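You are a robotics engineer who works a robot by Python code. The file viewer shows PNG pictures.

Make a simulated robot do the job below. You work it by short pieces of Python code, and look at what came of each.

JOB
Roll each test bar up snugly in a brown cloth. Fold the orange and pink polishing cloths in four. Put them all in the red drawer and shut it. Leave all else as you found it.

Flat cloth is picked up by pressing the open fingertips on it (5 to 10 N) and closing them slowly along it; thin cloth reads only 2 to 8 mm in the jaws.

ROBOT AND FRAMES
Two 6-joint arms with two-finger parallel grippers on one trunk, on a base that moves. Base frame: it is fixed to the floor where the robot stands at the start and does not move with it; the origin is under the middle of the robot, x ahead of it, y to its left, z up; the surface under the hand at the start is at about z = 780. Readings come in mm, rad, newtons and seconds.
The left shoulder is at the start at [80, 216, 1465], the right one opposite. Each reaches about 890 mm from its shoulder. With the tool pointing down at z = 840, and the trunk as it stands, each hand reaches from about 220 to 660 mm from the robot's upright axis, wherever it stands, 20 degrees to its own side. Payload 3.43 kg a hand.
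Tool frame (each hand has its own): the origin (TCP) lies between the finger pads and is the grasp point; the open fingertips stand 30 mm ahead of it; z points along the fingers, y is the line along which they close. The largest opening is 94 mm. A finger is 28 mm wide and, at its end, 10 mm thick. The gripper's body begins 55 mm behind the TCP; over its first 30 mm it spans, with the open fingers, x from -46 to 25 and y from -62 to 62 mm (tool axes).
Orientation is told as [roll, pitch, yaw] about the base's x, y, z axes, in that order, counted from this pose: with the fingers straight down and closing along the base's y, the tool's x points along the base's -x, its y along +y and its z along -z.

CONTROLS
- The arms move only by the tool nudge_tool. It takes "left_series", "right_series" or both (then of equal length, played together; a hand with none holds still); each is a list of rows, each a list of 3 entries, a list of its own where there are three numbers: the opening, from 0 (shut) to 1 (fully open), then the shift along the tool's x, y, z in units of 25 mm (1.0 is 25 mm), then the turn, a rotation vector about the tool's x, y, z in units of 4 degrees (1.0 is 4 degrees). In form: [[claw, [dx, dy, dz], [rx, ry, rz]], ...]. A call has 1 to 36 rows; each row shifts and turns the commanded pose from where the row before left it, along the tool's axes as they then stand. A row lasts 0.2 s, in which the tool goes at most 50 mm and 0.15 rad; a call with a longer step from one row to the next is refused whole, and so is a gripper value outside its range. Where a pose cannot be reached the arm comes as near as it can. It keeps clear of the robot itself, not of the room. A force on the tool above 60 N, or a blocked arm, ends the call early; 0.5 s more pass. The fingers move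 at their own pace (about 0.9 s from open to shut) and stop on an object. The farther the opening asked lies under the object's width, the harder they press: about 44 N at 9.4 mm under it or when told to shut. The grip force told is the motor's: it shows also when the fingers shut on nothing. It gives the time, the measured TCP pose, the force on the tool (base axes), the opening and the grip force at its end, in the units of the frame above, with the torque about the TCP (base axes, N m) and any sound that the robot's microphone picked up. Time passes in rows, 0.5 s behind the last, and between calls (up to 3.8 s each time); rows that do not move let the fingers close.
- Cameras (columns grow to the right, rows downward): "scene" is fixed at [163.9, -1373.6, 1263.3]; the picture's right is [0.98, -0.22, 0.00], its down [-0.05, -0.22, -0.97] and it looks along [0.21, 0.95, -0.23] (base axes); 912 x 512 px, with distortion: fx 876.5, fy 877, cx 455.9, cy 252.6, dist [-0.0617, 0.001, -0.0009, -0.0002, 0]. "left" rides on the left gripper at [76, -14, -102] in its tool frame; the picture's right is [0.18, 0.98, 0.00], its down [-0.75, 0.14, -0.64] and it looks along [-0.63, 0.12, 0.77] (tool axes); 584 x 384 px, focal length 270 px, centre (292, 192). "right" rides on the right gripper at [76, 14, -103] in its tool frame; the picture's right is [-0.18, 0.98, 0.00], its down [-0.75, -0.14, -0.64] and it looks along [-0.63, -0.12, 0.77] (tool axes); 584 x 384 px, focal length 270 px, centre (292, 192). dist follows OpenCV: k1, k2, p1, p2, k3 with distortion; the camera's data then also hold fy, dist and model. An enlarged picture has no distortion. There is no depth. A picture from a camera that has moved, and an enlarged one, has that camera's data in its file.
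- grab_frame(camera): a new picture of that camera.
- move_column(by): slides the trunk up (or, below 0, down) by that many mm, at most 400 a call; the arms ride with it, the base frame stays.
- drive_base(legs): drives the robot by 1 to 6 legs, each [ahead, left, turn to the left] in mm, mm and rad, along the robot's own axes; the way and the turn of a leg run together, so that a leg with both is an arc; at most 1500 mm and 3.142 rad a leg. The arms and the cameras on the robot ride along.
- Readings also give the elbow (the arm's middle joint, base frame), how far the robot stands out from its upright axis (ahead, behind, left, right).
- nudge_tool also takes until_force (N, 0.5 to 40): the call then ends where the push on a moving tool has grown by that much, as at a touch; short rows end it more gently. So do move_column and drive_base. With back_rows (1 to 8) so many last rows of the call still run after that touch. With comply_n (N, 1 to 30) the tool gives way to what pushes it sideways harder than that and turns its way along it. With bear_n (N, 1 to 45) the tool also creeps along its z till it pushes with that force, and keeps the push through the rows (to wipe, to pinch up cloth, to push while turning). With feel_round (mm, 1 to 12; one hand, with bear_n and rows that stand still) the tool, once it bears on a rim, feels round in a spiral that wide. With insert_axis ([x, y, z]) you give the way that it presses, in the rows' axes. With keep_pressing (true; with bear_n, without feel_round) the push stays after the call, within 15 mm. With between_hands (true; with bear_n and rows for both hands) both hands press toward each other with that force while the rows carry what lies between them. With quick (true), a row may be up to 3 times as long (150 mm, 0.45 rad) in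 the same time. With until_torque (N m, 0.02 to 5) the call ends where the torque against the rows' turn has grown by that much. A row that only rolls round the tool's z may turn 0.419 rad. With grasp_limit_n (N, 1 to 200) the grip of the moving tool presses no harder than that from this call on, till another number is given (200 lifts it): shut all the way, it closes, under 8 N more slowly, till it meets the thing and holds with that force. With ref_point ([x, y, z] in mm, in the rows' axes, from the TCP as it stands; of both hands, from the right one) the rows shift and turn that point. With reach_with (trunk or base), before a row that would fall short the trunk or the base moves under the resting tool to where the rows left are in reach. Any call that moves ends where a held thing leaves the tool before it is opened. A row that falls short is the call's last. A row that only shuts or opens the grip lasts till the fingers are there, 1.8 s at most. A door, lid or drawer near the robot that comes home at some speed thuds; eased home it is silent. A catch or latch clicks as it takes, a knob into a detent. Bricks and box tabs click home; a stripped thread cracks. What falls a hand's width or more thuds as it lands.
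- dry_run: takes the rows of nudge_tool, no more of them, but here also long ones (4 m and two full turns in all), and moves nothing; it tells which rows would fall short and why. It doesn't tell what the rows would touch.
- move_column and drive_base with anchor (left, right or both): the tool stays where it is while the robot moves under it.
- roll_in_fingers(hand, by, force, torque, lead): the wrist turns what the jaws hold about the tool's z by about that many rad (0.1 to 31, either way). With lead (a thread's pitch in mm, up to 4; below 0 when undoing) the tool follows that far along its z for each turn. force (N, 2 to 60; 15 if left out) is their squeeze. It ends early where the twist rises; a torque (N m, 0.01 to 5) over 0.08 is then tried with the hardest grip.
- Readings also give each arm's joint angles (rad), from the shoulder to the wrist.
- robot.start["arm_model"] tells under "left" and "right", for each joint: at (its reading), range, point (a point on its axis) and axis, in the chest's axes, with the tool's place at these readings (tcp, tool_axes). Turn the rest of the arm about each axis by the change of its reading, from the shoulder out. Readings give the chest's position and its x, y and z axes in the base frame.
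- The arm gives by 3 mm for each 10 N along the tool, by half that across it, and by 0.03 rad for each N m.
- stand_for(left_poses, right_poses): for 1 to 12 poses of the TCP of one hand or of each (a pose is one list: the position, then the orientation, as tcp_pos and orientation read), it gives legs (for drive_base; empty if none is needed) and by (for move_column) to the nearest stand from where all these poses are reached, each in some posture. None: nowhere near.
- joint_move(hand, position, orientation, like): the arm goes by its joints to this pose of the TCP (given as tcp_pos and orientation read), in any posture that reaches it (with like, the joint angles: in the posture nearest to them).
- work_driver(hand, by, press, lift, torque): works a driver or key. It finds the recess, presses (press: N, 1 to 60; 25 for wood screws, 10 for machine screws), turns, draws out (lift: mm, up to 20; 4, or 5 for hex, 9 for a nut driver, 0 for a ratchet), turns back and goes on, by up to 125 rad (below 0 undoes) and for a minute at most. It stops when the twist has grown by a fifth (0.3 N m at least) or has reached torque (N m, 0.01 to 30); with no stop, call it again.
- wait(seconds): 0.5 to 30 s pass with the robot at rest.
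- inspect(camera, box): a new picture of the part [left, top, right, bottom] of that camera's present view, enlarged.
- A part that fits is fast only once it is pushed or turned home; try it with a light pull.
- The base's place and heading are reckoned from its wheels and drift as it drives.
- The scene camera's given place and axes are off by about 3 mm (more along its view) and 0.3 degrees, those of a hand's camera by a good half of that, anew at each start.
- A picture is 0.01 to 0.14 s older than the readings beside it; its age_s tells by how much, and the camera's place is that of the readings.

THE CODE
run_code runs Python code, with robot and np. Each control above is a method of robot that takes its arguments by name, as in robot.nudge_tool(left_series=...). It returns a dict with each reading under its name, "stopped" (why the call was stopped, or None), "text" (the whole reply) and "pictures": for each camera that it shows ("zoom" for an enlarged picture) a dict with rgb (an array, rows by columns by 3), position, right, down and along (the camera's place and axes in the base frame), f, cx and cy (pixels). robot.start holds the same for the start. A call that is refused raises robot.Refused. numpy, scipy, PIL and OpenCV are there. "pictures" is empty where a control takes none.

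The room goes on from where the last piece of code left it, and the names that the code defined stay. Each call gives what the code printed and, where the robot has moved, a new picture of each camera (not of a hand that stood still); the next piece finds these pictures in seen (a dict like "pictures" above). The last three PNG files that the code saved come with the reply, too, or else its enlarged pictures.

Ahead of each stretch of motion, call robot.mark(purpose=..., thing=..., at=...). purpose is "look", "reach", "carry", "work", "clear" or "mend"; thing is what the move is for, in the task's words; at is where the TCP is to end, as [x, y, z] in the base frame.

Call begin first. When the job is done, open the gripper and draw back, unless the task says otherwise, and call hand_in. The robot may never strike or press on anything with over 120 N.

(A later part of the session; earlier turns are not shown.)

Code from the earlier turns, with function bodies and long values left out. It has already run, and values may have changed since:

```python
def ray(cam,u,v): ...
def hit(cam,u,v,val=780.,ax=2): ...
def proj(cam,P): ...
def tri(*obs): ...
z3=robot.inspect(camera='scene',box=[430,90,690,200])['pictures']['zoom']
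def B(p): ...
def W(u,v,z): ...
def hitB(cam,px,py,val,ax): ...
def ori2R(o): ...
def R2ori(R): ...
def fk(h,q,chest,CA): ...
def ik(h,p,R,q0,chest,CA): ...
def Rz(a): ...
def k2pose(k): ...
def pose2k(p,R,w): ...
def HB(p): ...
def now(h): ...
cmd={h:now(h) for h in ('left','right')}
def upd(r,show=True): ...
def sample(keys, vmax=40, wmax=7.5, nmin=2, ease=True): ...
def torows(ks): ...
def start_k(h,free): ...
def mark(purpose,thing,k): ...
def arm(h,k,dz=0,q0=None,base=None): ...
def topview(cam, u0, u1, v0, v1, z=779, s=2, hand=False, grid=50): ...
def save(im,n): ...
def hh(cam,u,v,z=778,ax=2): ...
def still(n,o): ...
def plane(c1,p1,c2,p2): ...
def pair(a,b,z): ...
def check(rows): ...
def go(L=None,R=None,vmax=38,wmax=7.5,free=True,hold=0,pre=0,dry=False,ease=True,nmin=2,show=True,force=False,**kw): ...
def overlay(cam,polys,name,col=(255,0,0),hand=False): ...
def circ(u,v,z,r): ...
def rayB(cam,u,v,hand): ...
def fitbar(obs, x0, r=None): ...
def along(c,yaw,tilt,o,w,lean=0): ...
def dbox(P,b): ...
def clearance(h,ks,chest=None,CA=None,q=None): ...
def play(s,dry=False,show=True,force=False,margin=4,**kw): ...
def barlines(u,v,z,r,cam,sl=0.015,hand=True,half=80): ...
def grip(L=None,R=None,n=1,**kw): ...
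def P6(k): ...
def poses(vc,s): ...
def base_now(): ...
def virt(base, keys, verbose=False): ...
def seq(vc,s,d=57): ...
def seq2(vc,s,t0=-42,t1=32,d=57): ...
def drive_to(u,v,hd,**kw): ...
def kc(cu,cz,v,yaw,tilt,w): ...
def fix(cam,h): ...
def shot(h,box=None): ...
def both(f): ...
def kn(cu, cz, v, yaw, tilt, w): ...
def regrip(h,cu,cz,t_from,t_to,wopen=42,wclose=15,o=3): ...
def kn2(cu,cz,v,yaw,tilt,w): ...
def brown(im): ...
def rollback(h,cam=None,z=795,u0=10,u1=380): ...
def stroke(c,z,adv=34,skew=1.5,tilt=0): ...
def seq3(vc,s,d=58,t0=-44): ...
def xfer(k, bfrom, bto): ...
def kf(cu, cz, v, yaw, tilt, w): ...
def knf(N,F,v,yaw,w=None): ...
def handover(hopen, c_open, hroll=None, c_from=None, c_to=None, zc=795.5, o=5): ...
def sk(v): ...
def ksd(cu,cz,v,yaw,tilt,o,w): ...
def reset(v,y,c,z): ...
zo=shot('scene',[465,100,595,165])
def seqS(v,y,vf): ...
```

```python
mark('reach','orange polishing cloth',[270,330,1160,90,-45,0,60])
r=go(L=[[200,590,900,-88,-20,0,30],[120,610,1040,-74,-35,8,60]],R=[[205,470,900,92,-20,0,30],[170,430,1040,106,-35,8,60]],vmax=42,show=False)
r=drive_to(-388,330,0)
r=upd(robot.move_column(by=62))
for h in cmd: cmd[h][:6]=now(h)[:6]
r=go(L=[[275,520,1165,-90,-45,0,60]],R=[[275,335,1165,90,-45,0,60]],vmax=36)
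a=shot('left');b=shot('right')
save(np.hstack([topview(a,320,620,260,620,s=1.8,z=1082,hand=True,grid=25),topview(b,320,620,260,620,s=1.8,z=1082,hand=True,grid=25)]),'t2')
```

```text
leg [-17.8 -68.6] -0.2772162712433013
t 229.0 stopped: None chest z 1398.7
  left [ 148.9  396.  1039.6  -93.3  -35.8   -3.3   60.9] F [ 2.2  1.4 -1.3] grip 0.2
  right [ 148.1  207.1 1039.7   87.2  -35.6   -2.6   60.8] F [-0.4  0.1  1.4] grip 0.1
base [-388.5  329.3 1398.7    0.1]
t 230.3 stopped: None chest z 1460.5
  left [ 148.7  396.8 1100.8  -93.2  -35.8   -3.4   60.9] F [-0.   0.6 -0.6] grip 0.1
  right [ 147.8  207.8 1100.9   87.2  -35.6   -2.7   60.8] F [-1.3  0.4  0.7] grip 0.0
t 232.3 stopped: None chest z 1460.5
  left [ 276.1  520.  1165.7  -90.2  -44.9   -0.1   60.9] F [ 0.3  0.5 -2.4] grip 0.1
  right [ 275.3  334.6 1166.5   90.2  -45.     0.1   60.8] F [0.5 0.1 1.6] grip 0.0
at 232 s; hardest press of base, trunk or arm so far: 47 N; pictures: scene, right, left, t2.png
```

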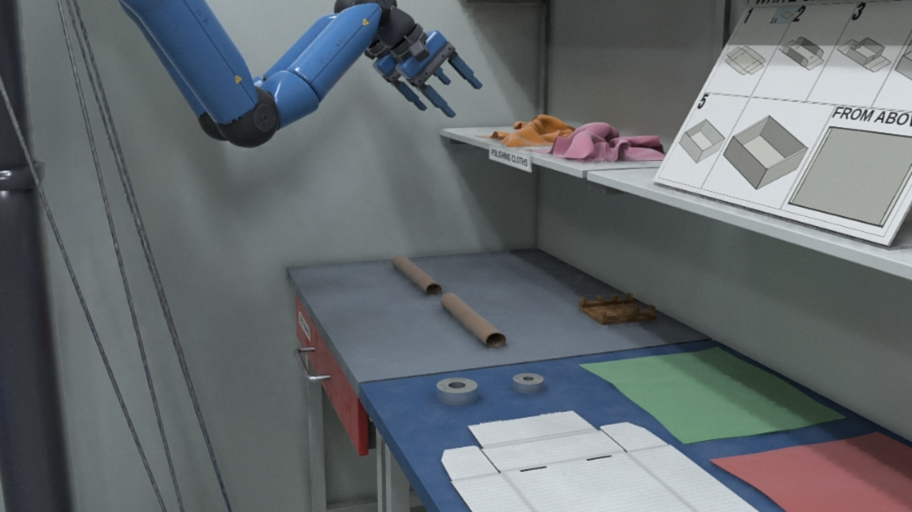

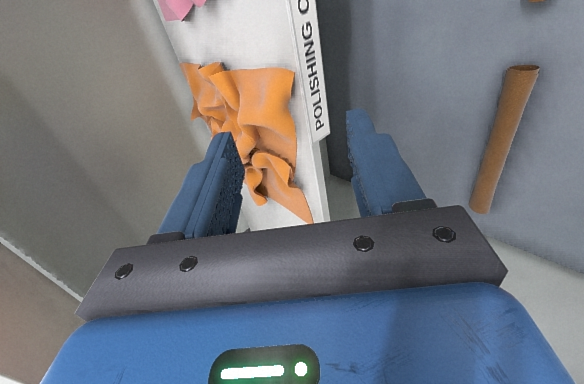

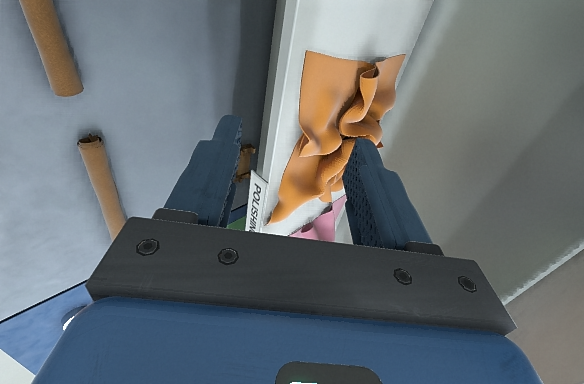

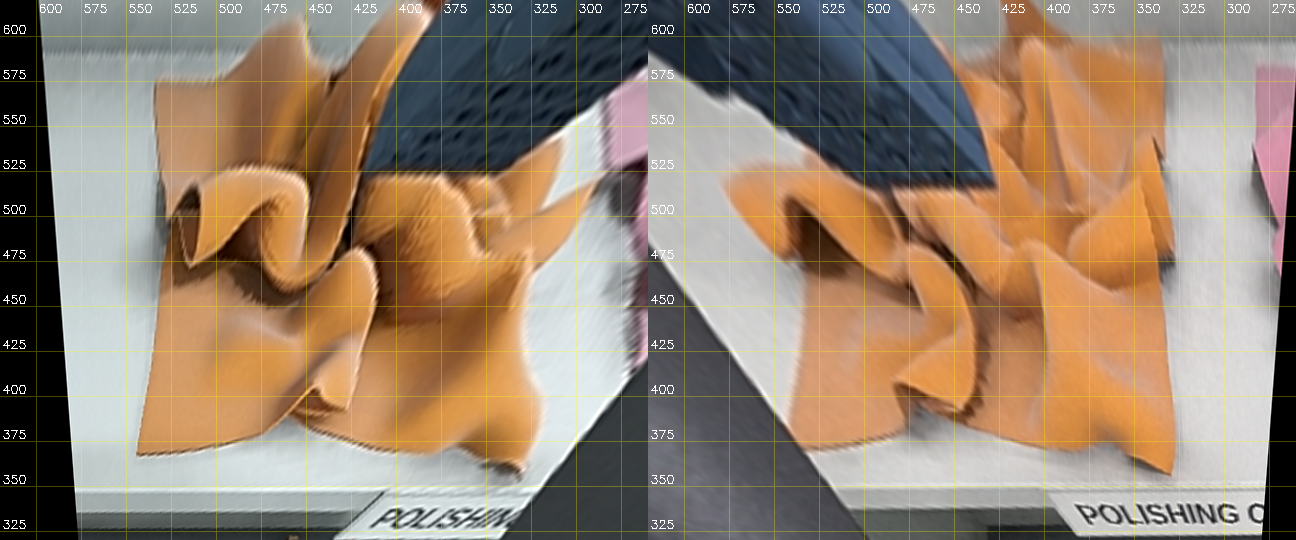

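```python
za=shot('left',[230,30,380,240]);zb=shot('right',[230,40,380,240])
save(za['rgb'],'a');save(zb['rgb'],'b')
```

```text
at 232 s; hardest press of base, trunk or arm so far: 47 N; pictures: a.png, b.png
```

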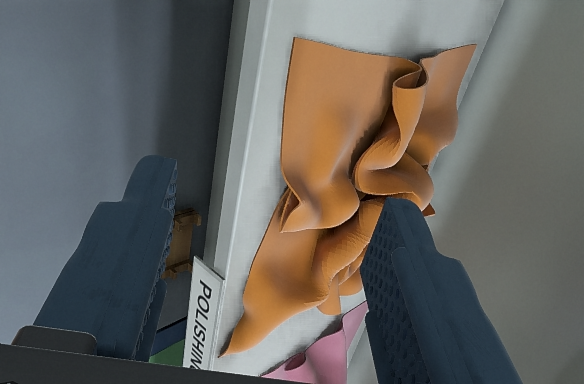

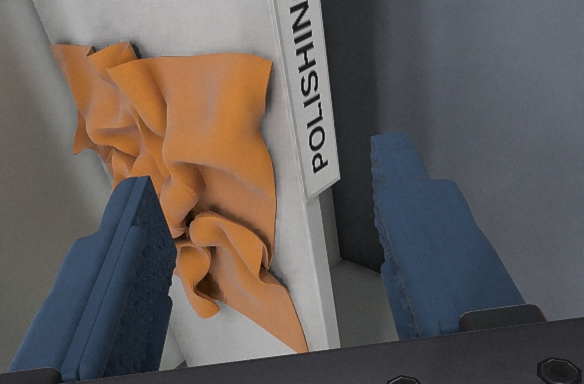

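```python
def triH(*o): p,e=tri(*o); return HB(p),e
print('cornerB',triH((za,221,356),(zb,272,61)))
print('label top',triH((za,224,280),(zb,307,202)),'label bottom',triH((za,194,257),(zb,341,178)))
print('fold tip',triH((za,281,232),(zb,263,266)))
for z in (1080,1082): print(z,'A',hh(za,294,38,z),'hem',hh(za,284,110,z),'B',hh(zb,272,61,z),hh(zb,261,128,z),'edge',hh(za,268,20,z),hh(za,236,200,z),hh(zb,275,20,z),hh(zb,325,340,z))
print('scene A',hitB(zo,66,282,1079,2),'B',hitB(zo,290,359,1079,2))
```

```text
cornerB (array([ 356.9,  330. , 1081.8]), [0.7, 0.7])
label top (array([ 349.3,  403.8, 1080.3]), [0.2, 0.2]) label bottom (array([ 348.5,  403.5, 1051.6]), [0.0, 0.0])
fold tip (array([ 372.1,  443.6, 1100.1]), [1.5, 1.5])
1080 A [ 370.5  543.1 1080. ] hem [ 374.   508.1 1080. ] B [ 357.9  330.5 1080. ] [ 375.1  366.  1080. ] edge [ 350.7  550.9 1080. ] [ 349.   460.9 1080. ] [ 351.6  312.8 1080. ] [ 352.4  513.6 1080. ]
1082 A [ 368.2  543.7 1082. ] hem [ 371.6  509.2 1082. ] B [ 355.7  329.7 1082. ] [ 372.7  364.8 1082. ] edge [ 348.6  551.5 1082. ] [ 346.9  462.6 1082. ] [ 349.4  312.2 1082. ] [ 350.3  510.6 1082. ]
scene A [ 375.3  542.7 1079. ] B [ 362.1  329.1 1079. ]
at 232 s; hardest press of base, trunk or arm so far: 47 N; pictures: none, as the robot has not moved
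```

```python
def kF(cu,cz,v,yaw,tilt,w):
    t=np.radians(tilt); return [cu-w/2*np.cos(t),v,cz+w/2*np.sin(t),yaw,tilt,0,w]
VL,VR=527,346
mark('reach','orange polishing cloth',kF(381,1081,VR,90,-45,66))
r=go(L=[kF(375,1112,VL,-90,-45,66),kF(386,1090,VL,-90,-45,66),kF(386,1080.3,VL,-90,-45,66)],R=[kF(370,1112,VR,90,-45,66),kF(381,1090,VR,90,-45,66),kF(381,1080.3,VR,90,-45,66)],vmax=[28,14,4],hold=1)
za=shot('left',[200,0,420,240]);zb=shot('right',[170,0,390,240]);save(np.hstack([za['rgb'],zb['rgb']]),'a')
z5=shot('scene',[450,95,590,180]);save(z5['rgb'],'b')
```

```text
t 234.7 stopped: None chest z 1460.5
  left [ 362.4  527.1 1058.   -90.2  -45.4   -0.4   66.1] F [ 0.9 -0.5  1. ] grip 0.8
  right [ 358.3  346.3 1058.9   90.   -45.4    0.    65.2] F [-2.3  0.8  7.7] grip 1.8
at 235 s; hardest press of base, trunk or arm so far: 47 N; pictures: scene, right, left, a.png, b.png
```

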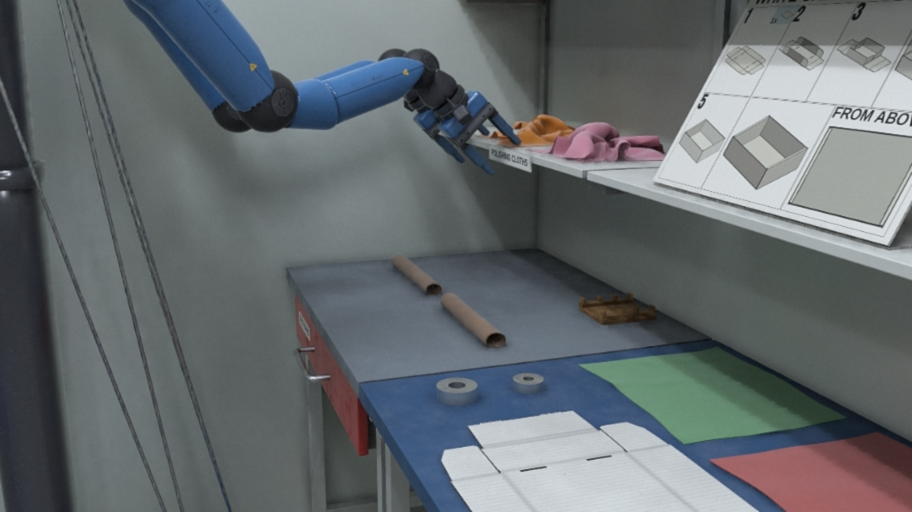

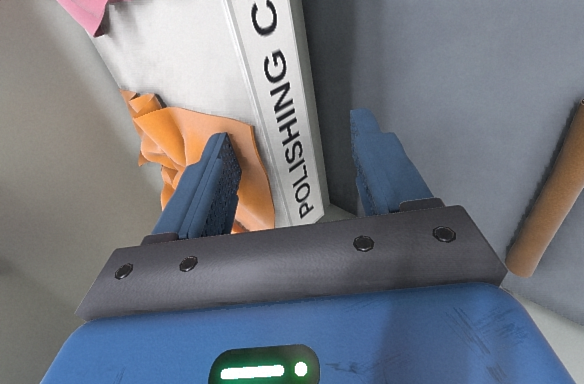

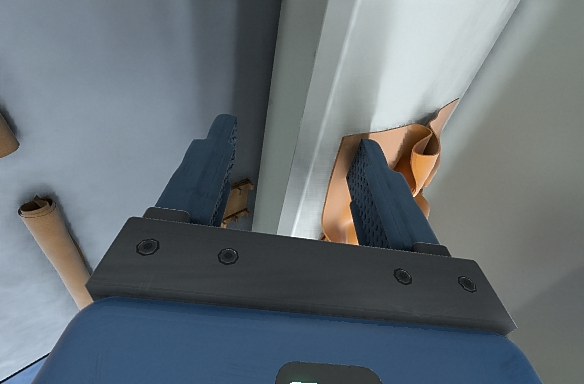

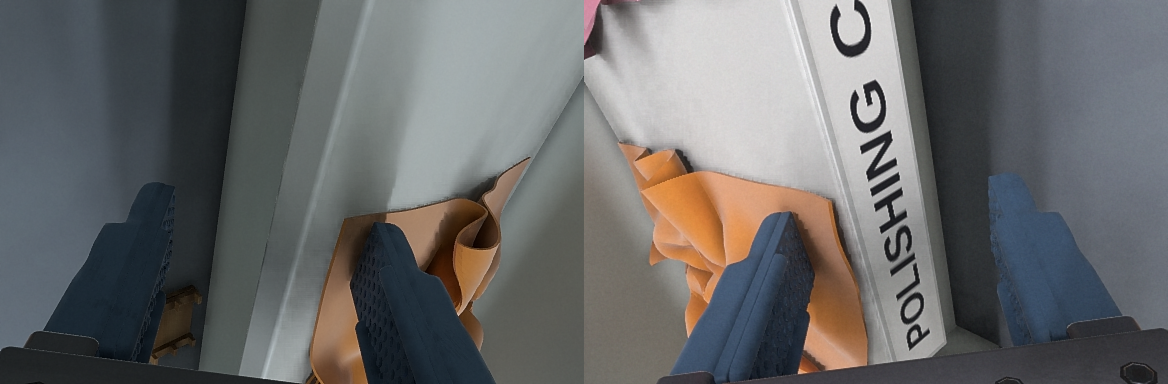

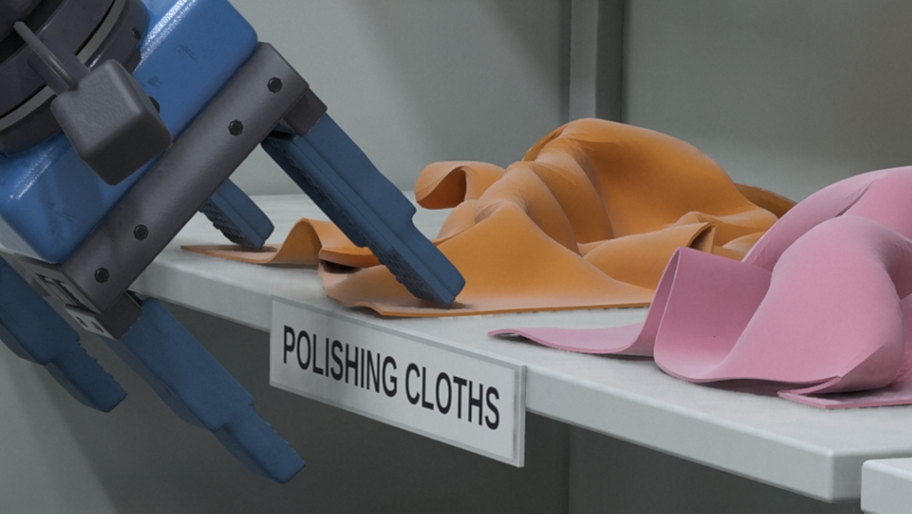

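```python
mark('work','orange polishing cloth',kF(351,1081,VR,90,-45,66))
r=go(L=[kF(352,1080.3,VL,-90,-45,66)],R=[kF(351,1080.8,VR,90,-45,66)],vmax=8,free=False)
z5=shot('scene',[450,95,590,180]);save(z5['rgb'],'b')
r=go(L=[kF(355,1089,VL,-90,-45,60),kF(367,1088,VL,-90,-45,36)],R=[kF(354,1089,VR,90,-45,60),kF(366,1088,VR,90,-45,36)],vmax=[6,5],free=False)
za=shot('left',[200,0,420,240]);zb=shot('right',[170,0,390,240]);save(np.hstack([za['rgb'],zb['rgb']]),'a')
z5=shot('scene',[450,95,590,180]);save(z5['rgb'],'c')
```

```text
t 236.3 stopped: None chest z 1460.5
  left [ 327.8  526.6 1058.   -90.2  -45.5   -0.3   66.2] F [3.7 0.8 1.1] grip 1.3
  right [ 327.8  346.5 1059.    90.   -45.5    0.1   65.1] F [1.5 0.7 4.3] grip 1.9
t 238.4 stopped: None chest z 1460.5
  left [ 354.3  527.1 1075.1  -90.2  -44.8   -0.1   35.7] F [ 0.7 -0.4 -1.8] grip 0.1
  right [ 353.8  346.5 1074.8   89.6  -45.    -0.2   35.8] F [-0.8 -2.8  2.3] grip 0.2
at 238 s; hardest press of base, trunk or arm so far: 47 N; pictures: scene, right, left, b.png, a.png, c.png
```

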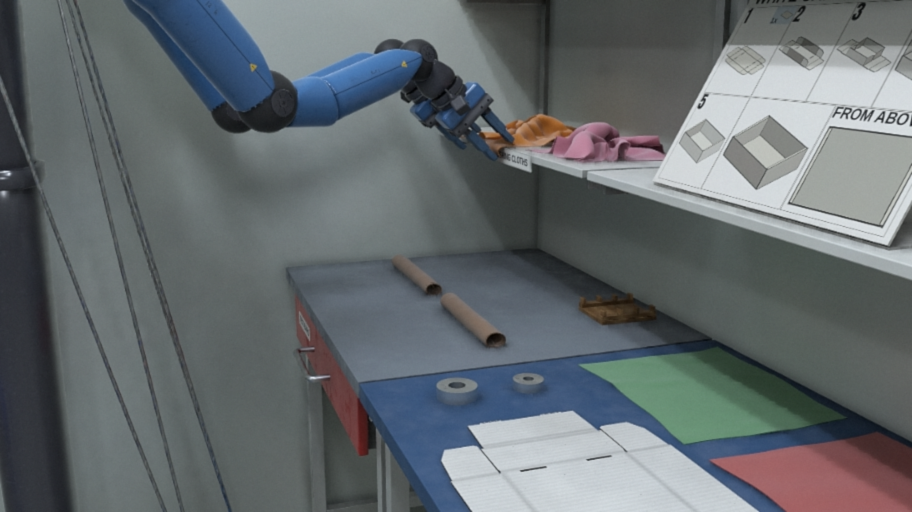

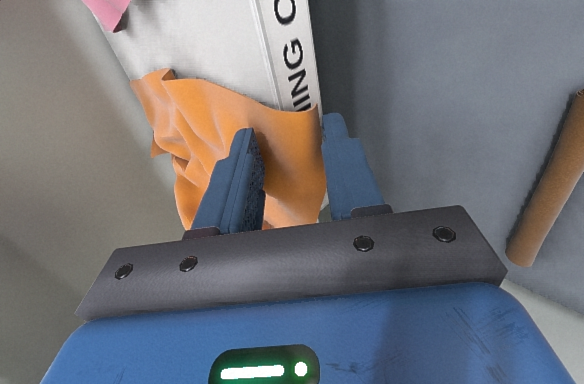

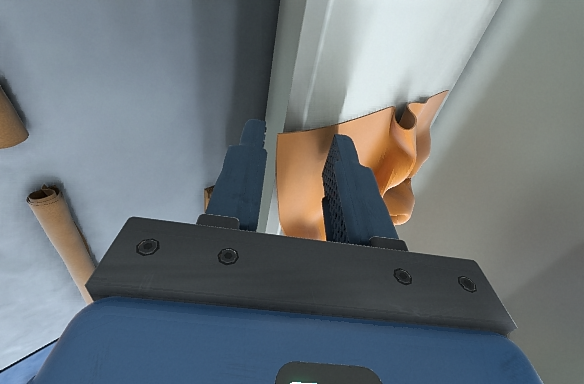

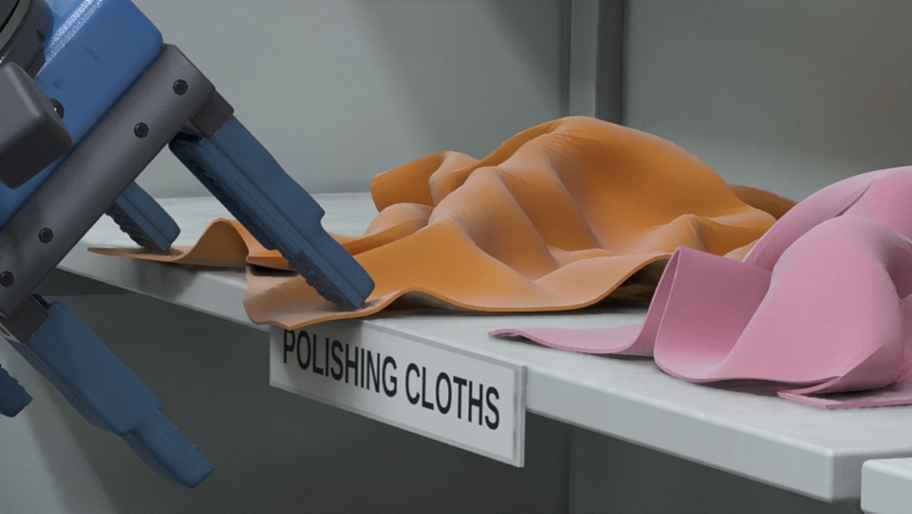

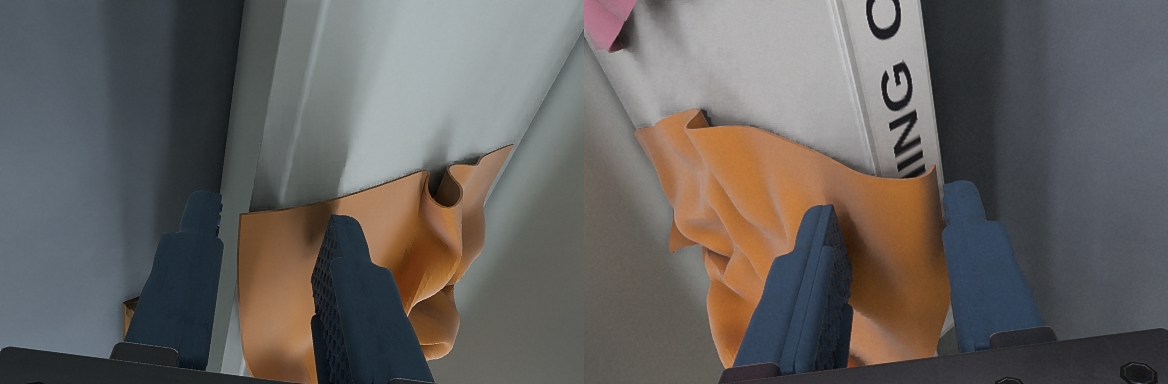

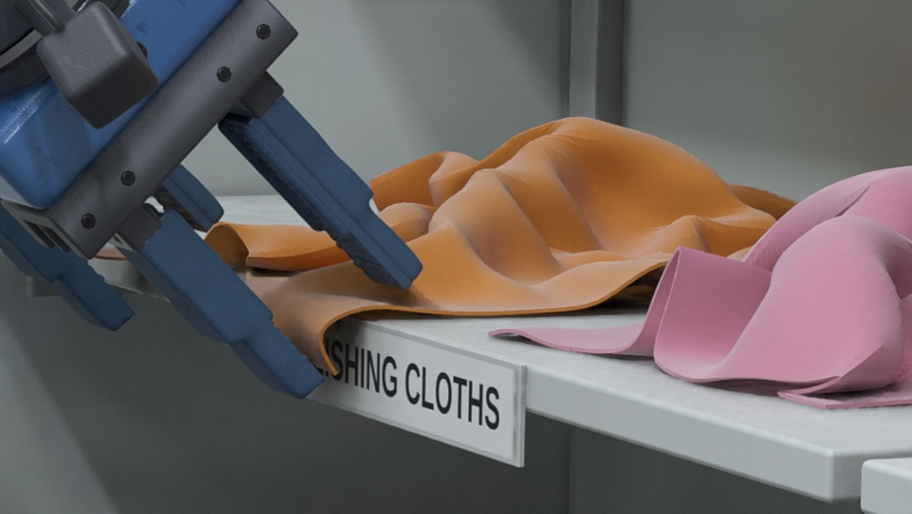

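```python
mark('reach','orange polishing cloth',[351,VR,1087,90,-45,0,0])
r=go(L=[[353,VL,1081,-90,-45,0,18],[351,VL,1087,-90,-45,0,0]],R=[kF(360,1087,VR,90,-45,48),kF(355,1080.8,VR,90,-45,48)],vmax=4,hold=1)
zb=shot('right',[200,60,400,220])
z5=shot('scene',[470,120,560,175]);save(z5['rgb'],'c')
```

```text
t 240.3 stopped: None chest z 1460.5
  left [ 350.8  527.  1087.8  -89.6  -45.2    0.1    1.9] F [ 1.  -0.2 -0.4] grip 32.6
  right [ 337.9  345.7 1065.5   90.2  -45.3    0.2   47.1] F [0.2 0.6 4.9] grip 1.0
at 241 s; hardest press of base, trunk or arm so far: 47 N; pictures: scene, right, left, c.png
```

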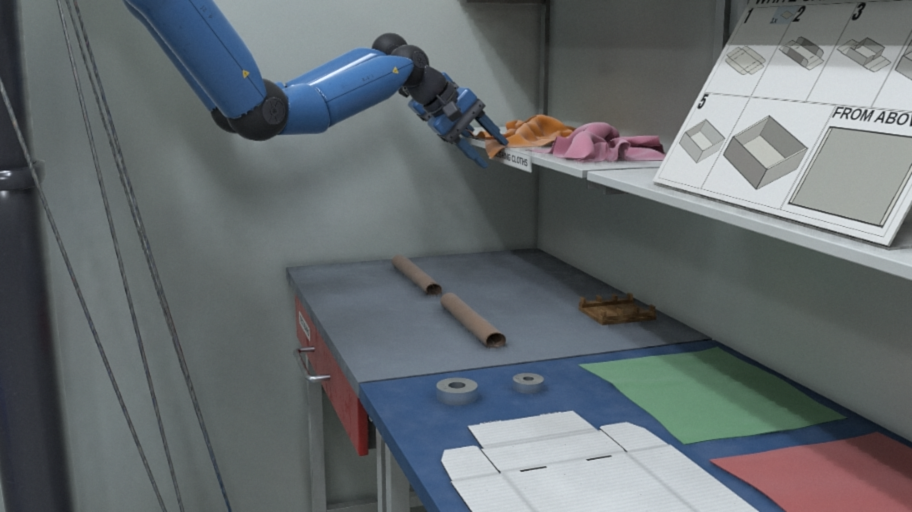

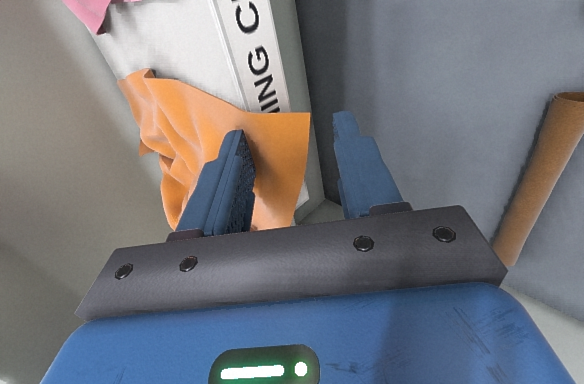

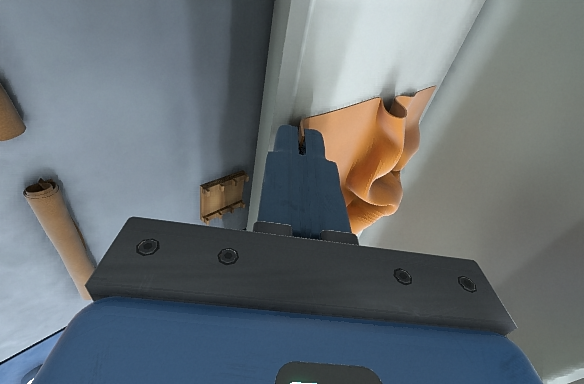

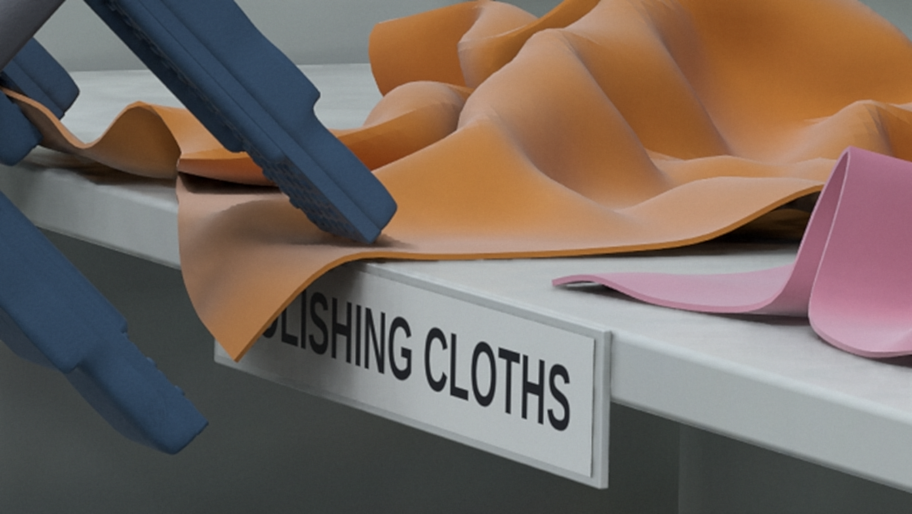

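```python
r=go(R=[kF(366,1080.6,VR,90,-45,48)],vmax=4,free=False,show=False)
z5=shot('scene',[470,120,560,175]);save(z5['rgb'],'b')
r=go(R=[kF(368,1086,VR,90,-45,46),kF(372,1087,VR,90,-45,42),[354,VR-2,1081,90,-45,0,26],[350,VR-2,1088,90,-45,0,0]],vmax=[5,4,3,2.5],free=False,hold=2)
z5=shot('scene',[470,120,560,175]);save(z5['rgb'],'c')
za=shot('left',[230,70,380,170]);zb=shot('right',[210,70,360,170]);save(np.hstack([za['rgb'],zb['rgb']]),'a')
```

```text
t 245.2 stopped: None chest z 1460.5
  left [ 350.8  527.  1086.9  -89.6  -45.3    0.1    2. ] F [0.5 0.6 0.2] grip 23.1
  right [ 350.3  343.5 1088.1   90.3  -44.9    0.3    2. ] F [-1.5  2.   1.5] grip 22.2
  > left_mean force: [0.32, 0.51, 0.23]
  > right_mean force: [-1.5, 1.41, 1.33]
at 245 s; hardest press of base, trunk or arm so far: 47 N; pictures: scene, right, b.png, c.png, a.png
```

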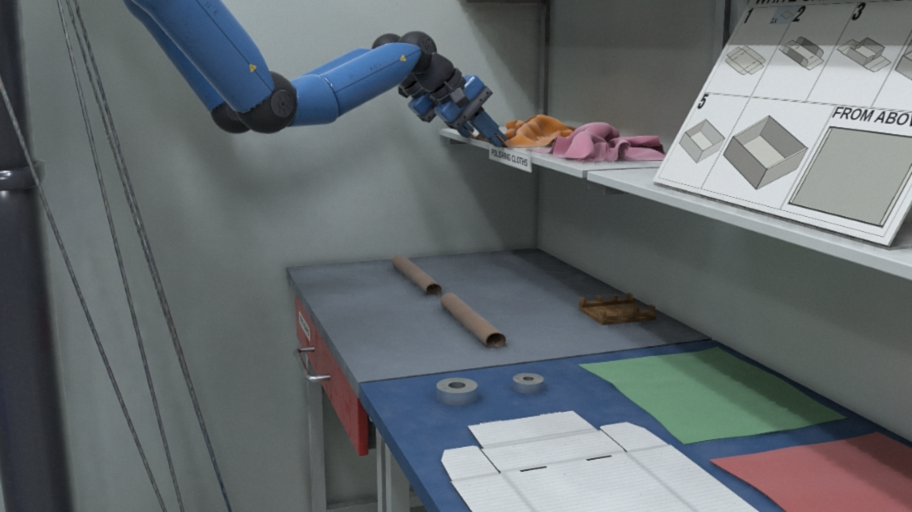

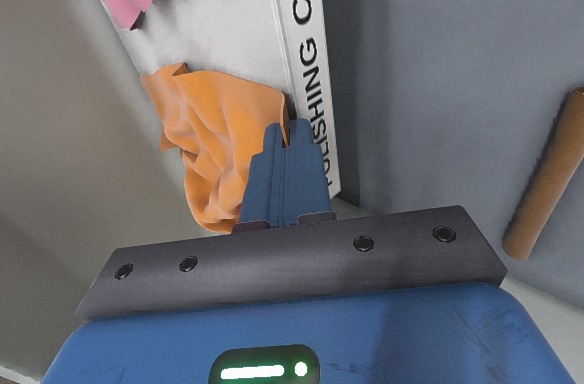

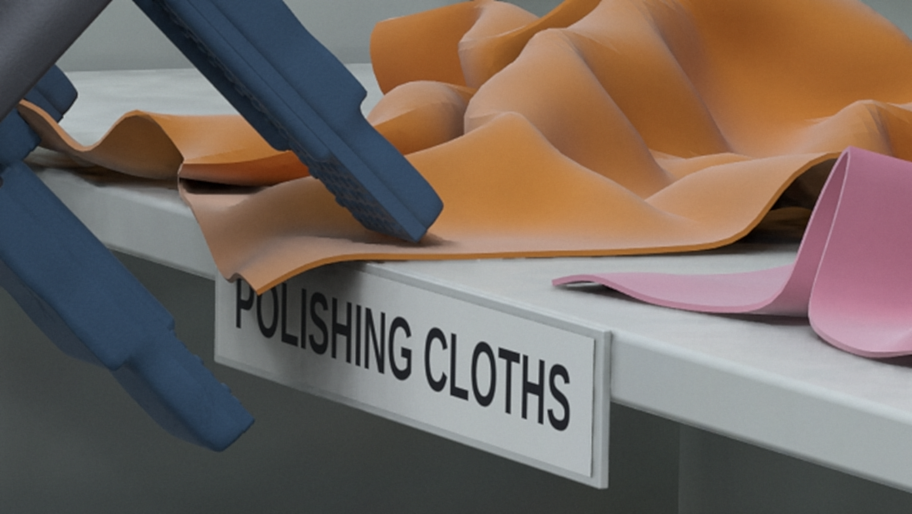

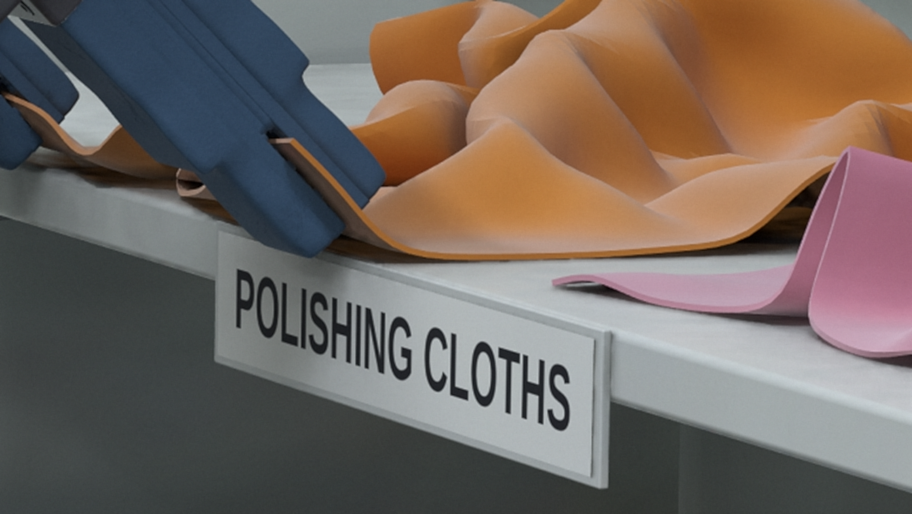

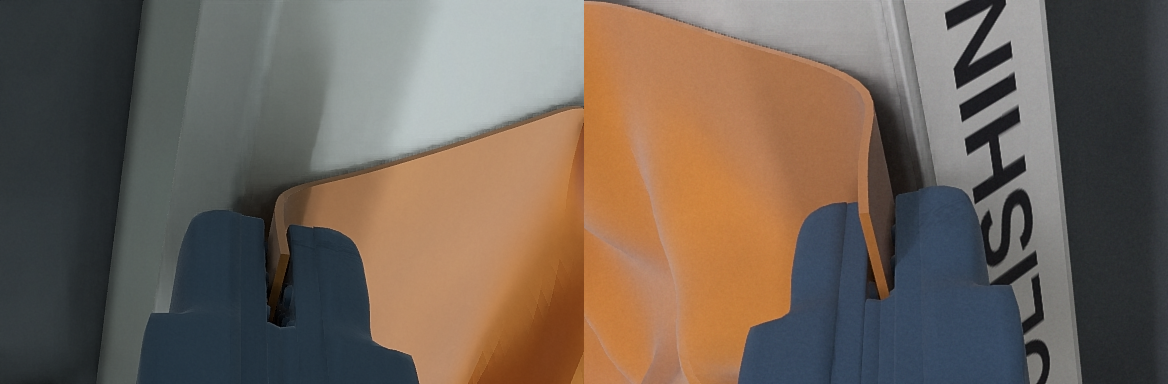

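```python
mark('carry','orange polishing cloth',[215,340,1150,90,-42,0,0])
r=go(L=[[335,535,1112,-90,-45,0,0],[215,565,1150,-90,-42,0,0]],R=[[335,343,1112,90,-45,0,0],[215,340,1150,90,-42,0,0]],vmax=[12,22])
z5=shot('scene',[380,60,600,250])
```

```text
t 247.7 stopped: None chest z 1460.5
  left [ 215.1  564.5 1150.3  -90.2  -42.1    0.1    2. ] F [ 2.4 -0.4  0.1] grip 21.9
  right [ 214.8  340.  1149.7   90.2  -42.3   -0.2    2. ] F [-0.   0.5  2.5] grip 22.7
at 248 s; hardest press of base, trunk or arm so far: 47 N; pictures: scene, right, left, 479_zoom.png
```

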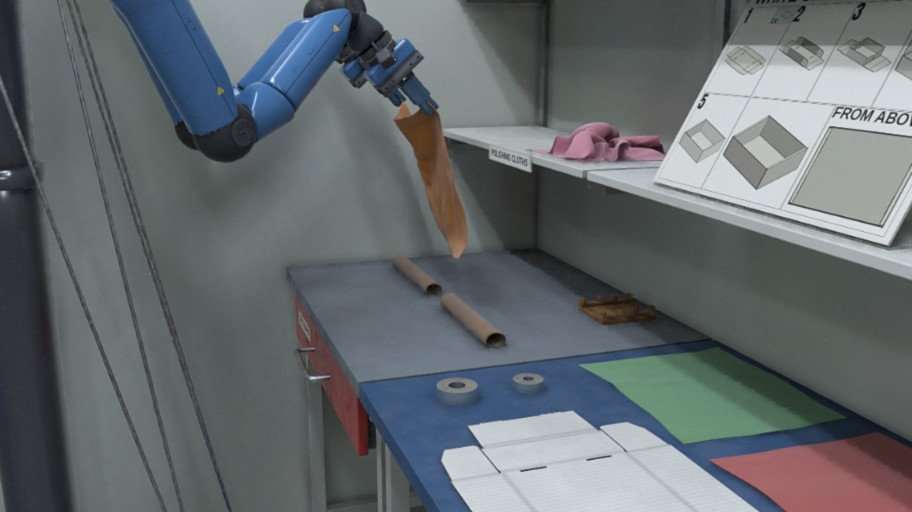

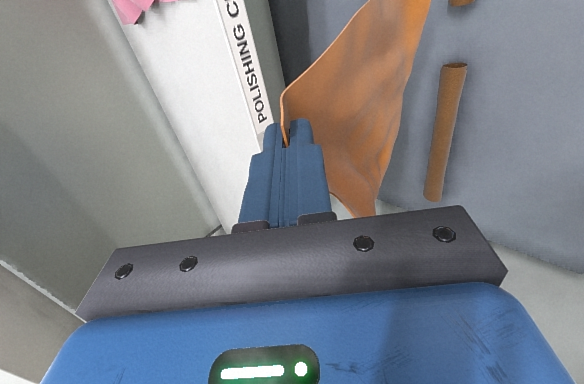

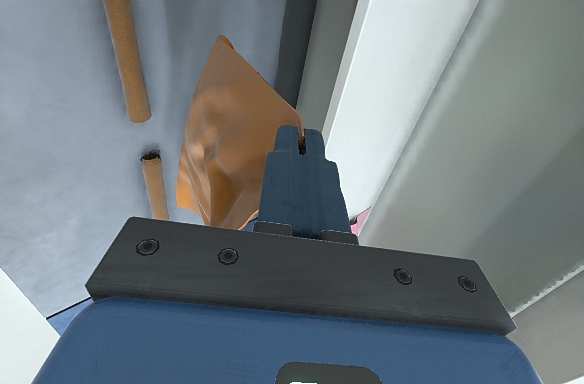

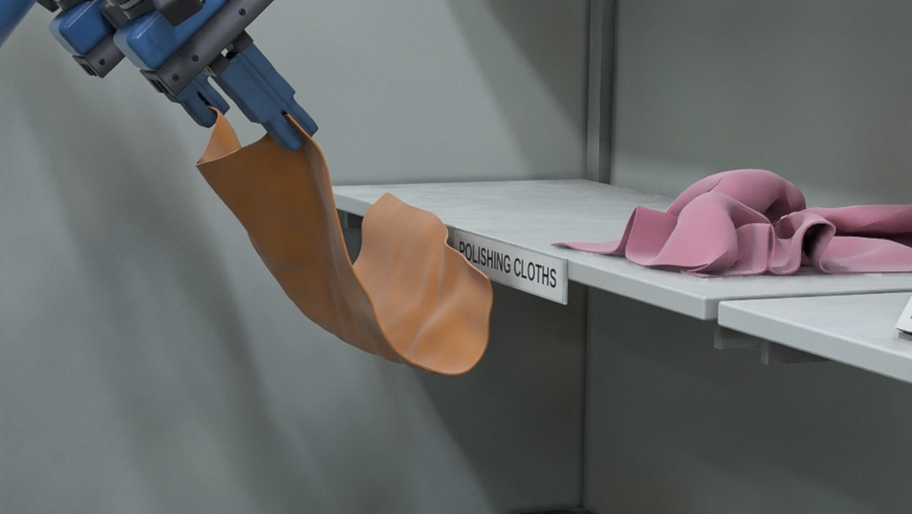

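```python
z5=shot('scene',[340,80,520,290]);save(z5['rgb'],'c')
a=shot('left');b=shot('right');save(np.hstack([a['rgb'],b['rgb']]),'a')
```

```text
at 253 s; hardest press of base, trunk or arm so far: 47 N; pictures: c.png, a.png
```

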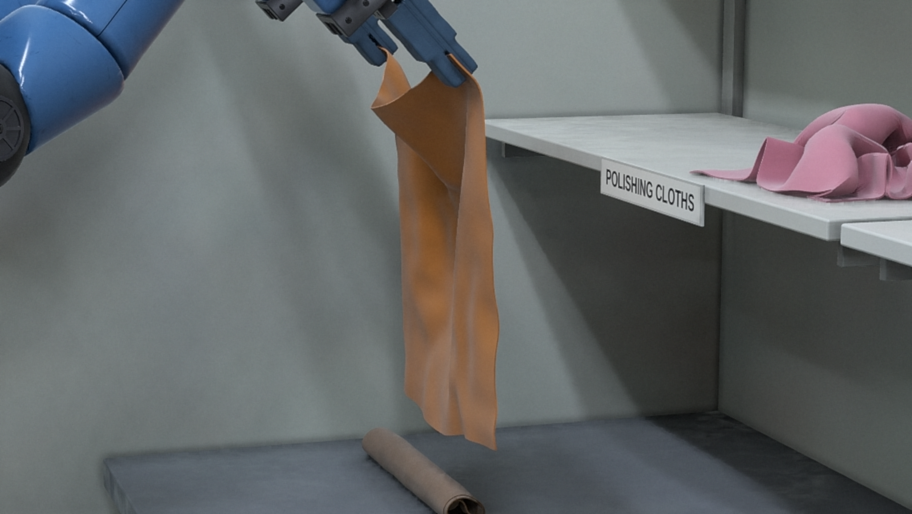

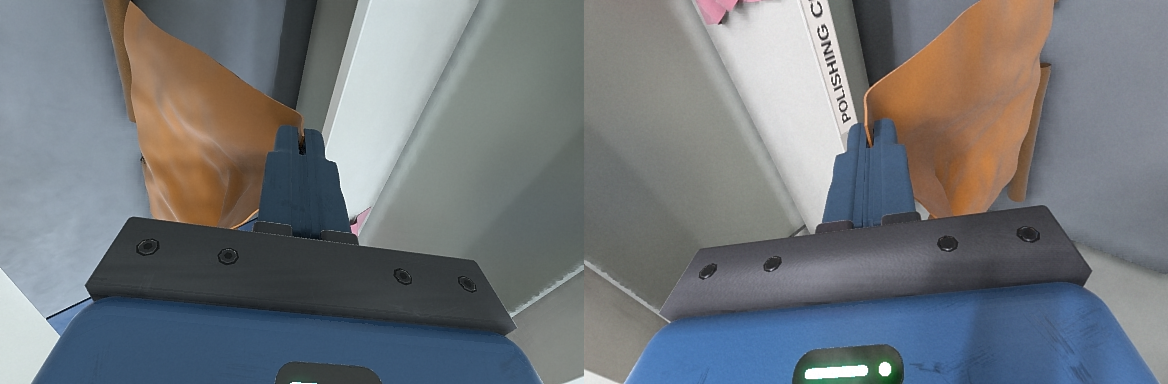

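```python
print('bottom R',hitB(z5,495,449,320,1),'bottom L',hitB(z5,406,396,578,1),'top R corner',hitB(z5,453,55,318,1),'top L',hitB(z5,385,50,582,1))
print('mid hem',[hitB(z5,373,107,v,1) for v in (440,460,480)],'tips',hitB(z5,466,78,326,1),hitB(z5,389,58,551,1))
```

```text
bottom R [239.2 320.  865.8] bottom L [240.6 578.  853. ] top R corner [ 207.1  318.  1165.6] top L [ 227.  582. 1154.]
mid hem [array([ 178.3,  440. , 1118.8]), array([ 183.6,  460. , 1117. ]), array([ 188.8,  480. , 1115.3])] tips [ 219.4  326.  1148.2] [ 222.   551.  1149.3]
at 253 s; hardest press of base, trunk or arm so far: 47 N; pictures: none, as the robot has not moved
```

```python
HW=128;VF=330
P0=lambda s:[0,VF+s*HW,1098,-s*90,-31,0,0]
mark('carry','orange polishing cloth',P0(-1))
s=go(L=[[110,VF+60+HW,1135,-90,-35,0,0],P0(1)],R=[[110,VF+60-HW+4,1135,90,-35,0,0],P0(-1)],vmax=[22,16],dry=True)
```

```text
left clearance [(75.9, ('cam', 'wallL'), 0), (128.6, ('upperarm', 'wallL'), 15), (135.6, ('fore', 'wallL'), 15)] ikerr 4.8 q_end [-0.45, -0.21, 0.0, 2.57, -0.24, -1.86, -1.25]
right clearance [(209.7, ('body', 'upper'), 0), (234.9, ('body', 'shelf'), 0), (237.6, ('body', 'label'), 0)] ikerr 5.5 q_end [-0.44, -0.21, 0.0, 2.57, -0.24, -1.86, -1.25]
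DRY: left hand would fall short: row 14, 16 (row 14: joint 3 at its end (1 is at the shoulder); short by 8.0 mm and 0.0 rad; no clear posture reaches the last pose from here; it does with the base -71.0 mm ahead and 71.0 to the left; it does with the tool turned by [0.227, 0.017, 0.14] rad about the base axes; with reach_with the robot looks for a place from which the rows are in reach)
right hand would fall short: row 15 (row 15: joint 3 at its end (1 is at the shoulder); short by 9.0 mm and 0.0 rad; no clear posture reaches the last pose from here; it does with the base -71.0 mm ahead and 71.0 to the left; it does with the tool turned by [-0.14, -0.192, -0.087] rad about the base axes; with reach_with the robot looks for a place from which the rows are in reach)
rows 16 NOT OK
at 253 s; hardest press of base, trunk or arm so far: 47 N; pictures: scene
```

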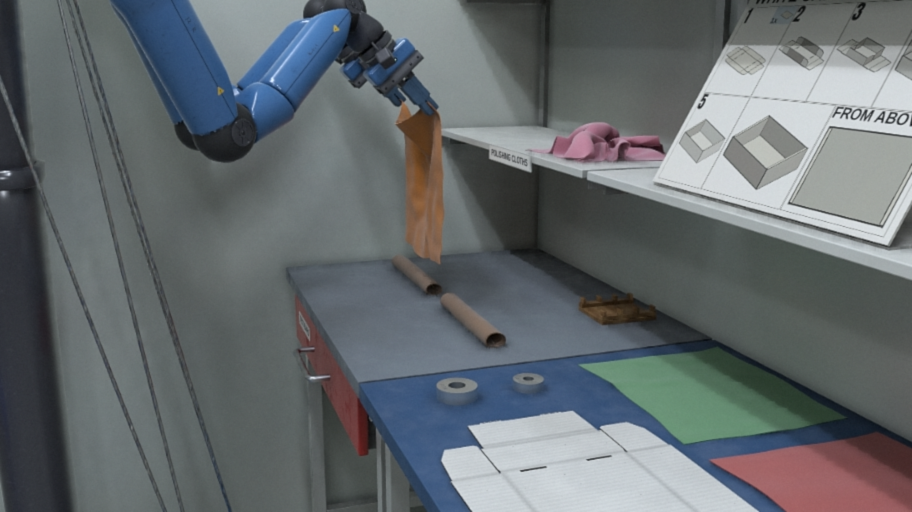

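```python
P0=lambda s:[4,VF+s*HW,1092,-s*90,-26,0,0]
r=go(L=[[110,VF+60+HW,1135,-90,-34,0,0],P0(1)],R=[[110,VF+60-HW+4,1135,90,-34,0,0],P0(-1)],vmax=[22,15])
```

```text
t 257.5 stopped: None chest z 1460.5
  left [   3.7  458.3 1092.4  -89.9  -25.7    0.1    1.9] F [ 1.3 -0.1  0.6] grip 21.8
  right [   2.9  203.2 1092.7   89.8  -25.9   -0.3    2. ] F [1.2 1.6 2.3] grip 22.6
at 258 s; hardest press of base, trunk or arm so far: 47 N; pictures: scene, right, left
```

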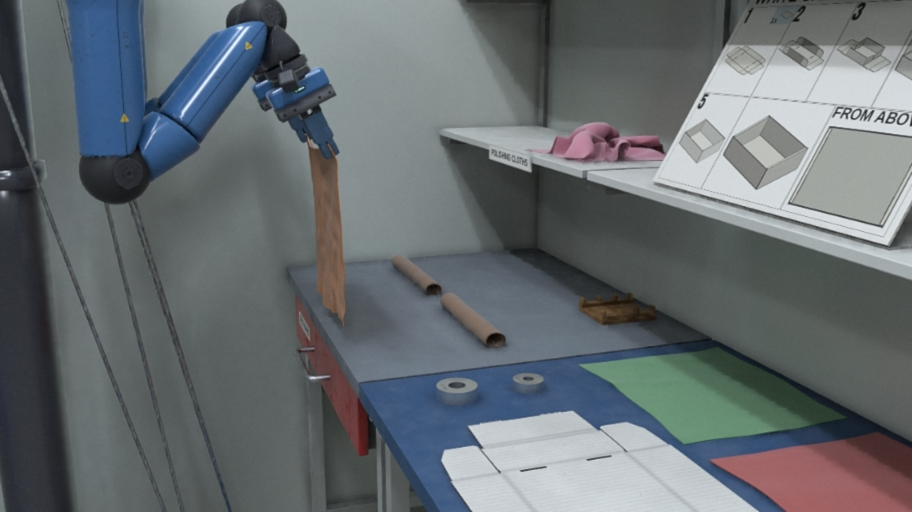

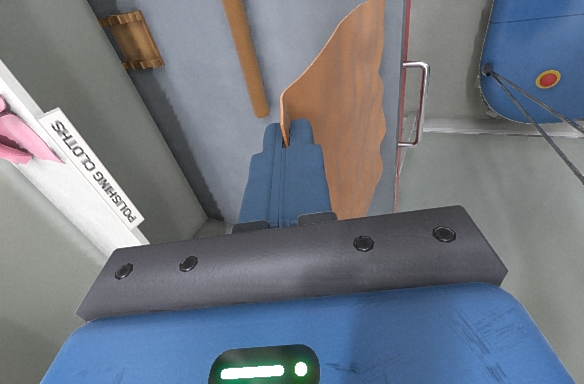

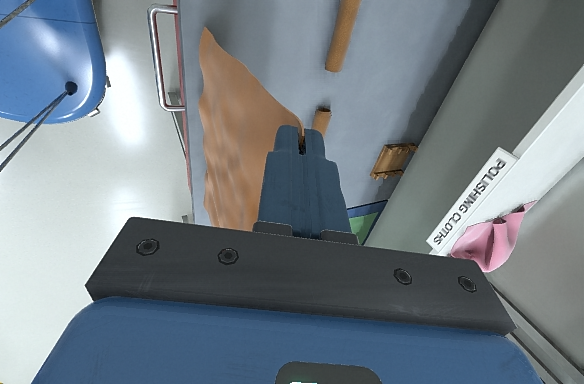

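```python
z5=shot('scene',[230,110,430,350]);save(z5['rgb'],'c')
a=shot('left');b=shot('right');save(np.hstack([a['rgb'],b['rgb']]),'a')
```

```text
at 259 s; hardest press of base, trunk or arm so far: 47 N; pictures: c.png, a.png
```

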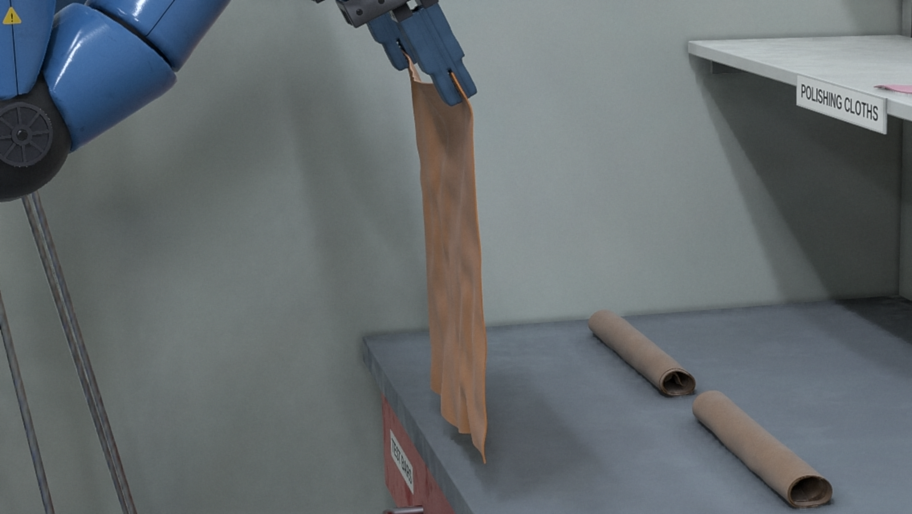

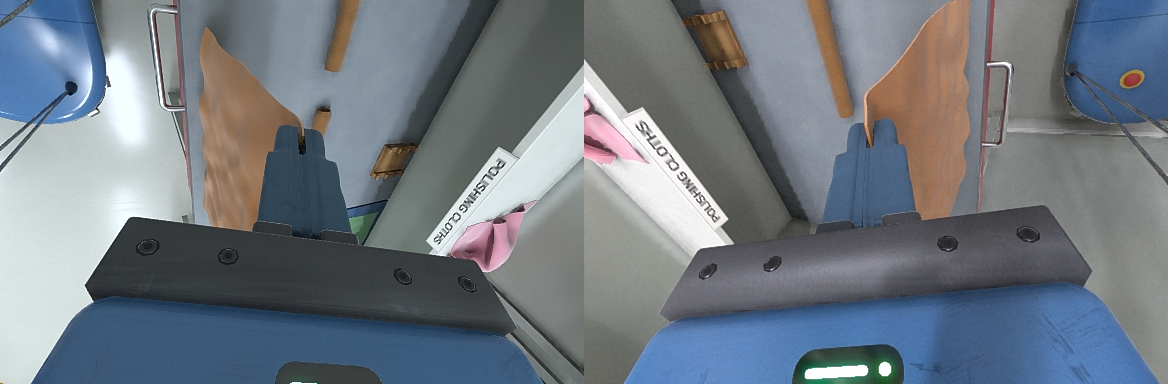

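```python
HW=128.5
def two(f): return dict(L=f(1),R=f(-1))
mark('work','orange polishing cloth',[160,VF-HW,935,90,-26,0,0])
r=go(**two(lambda s:[[30,VF+s*HW,1068,-s*90,-26,0,0],[160,VF+s*HW,935,-s*90,-26,0,0]]),vmax=[16,24])
z5=shot('scene',[290,200,490,370]);save(z5['rgb'],'c')
a=shot('left');b=shot('right')
save(np.hstack([topview(a,-30,260,140,520,s=1.6,z=781.5,hand=True,grid=25),topview(b,-30,260,140,520,s=1.6,z=781.5,hand=True,grid=25)]),'t2')
```

```text
t 261.7 stopped: None chest z 1460.5
  left [161.  458.  935.2 -90.  -26.1  -0.1   1.9] F [-1.5 -0.2 -0.4] grip 21.8
  right [160.1 202.2 934.7  89.8 -26.    0.2   2. ] F [-0.5  0.4  2.9] grip 22.1
at 262 s; hardest press of base, trunk or arm so far: 47 N; pictures: scene, right, left, c.png, t2.png
```

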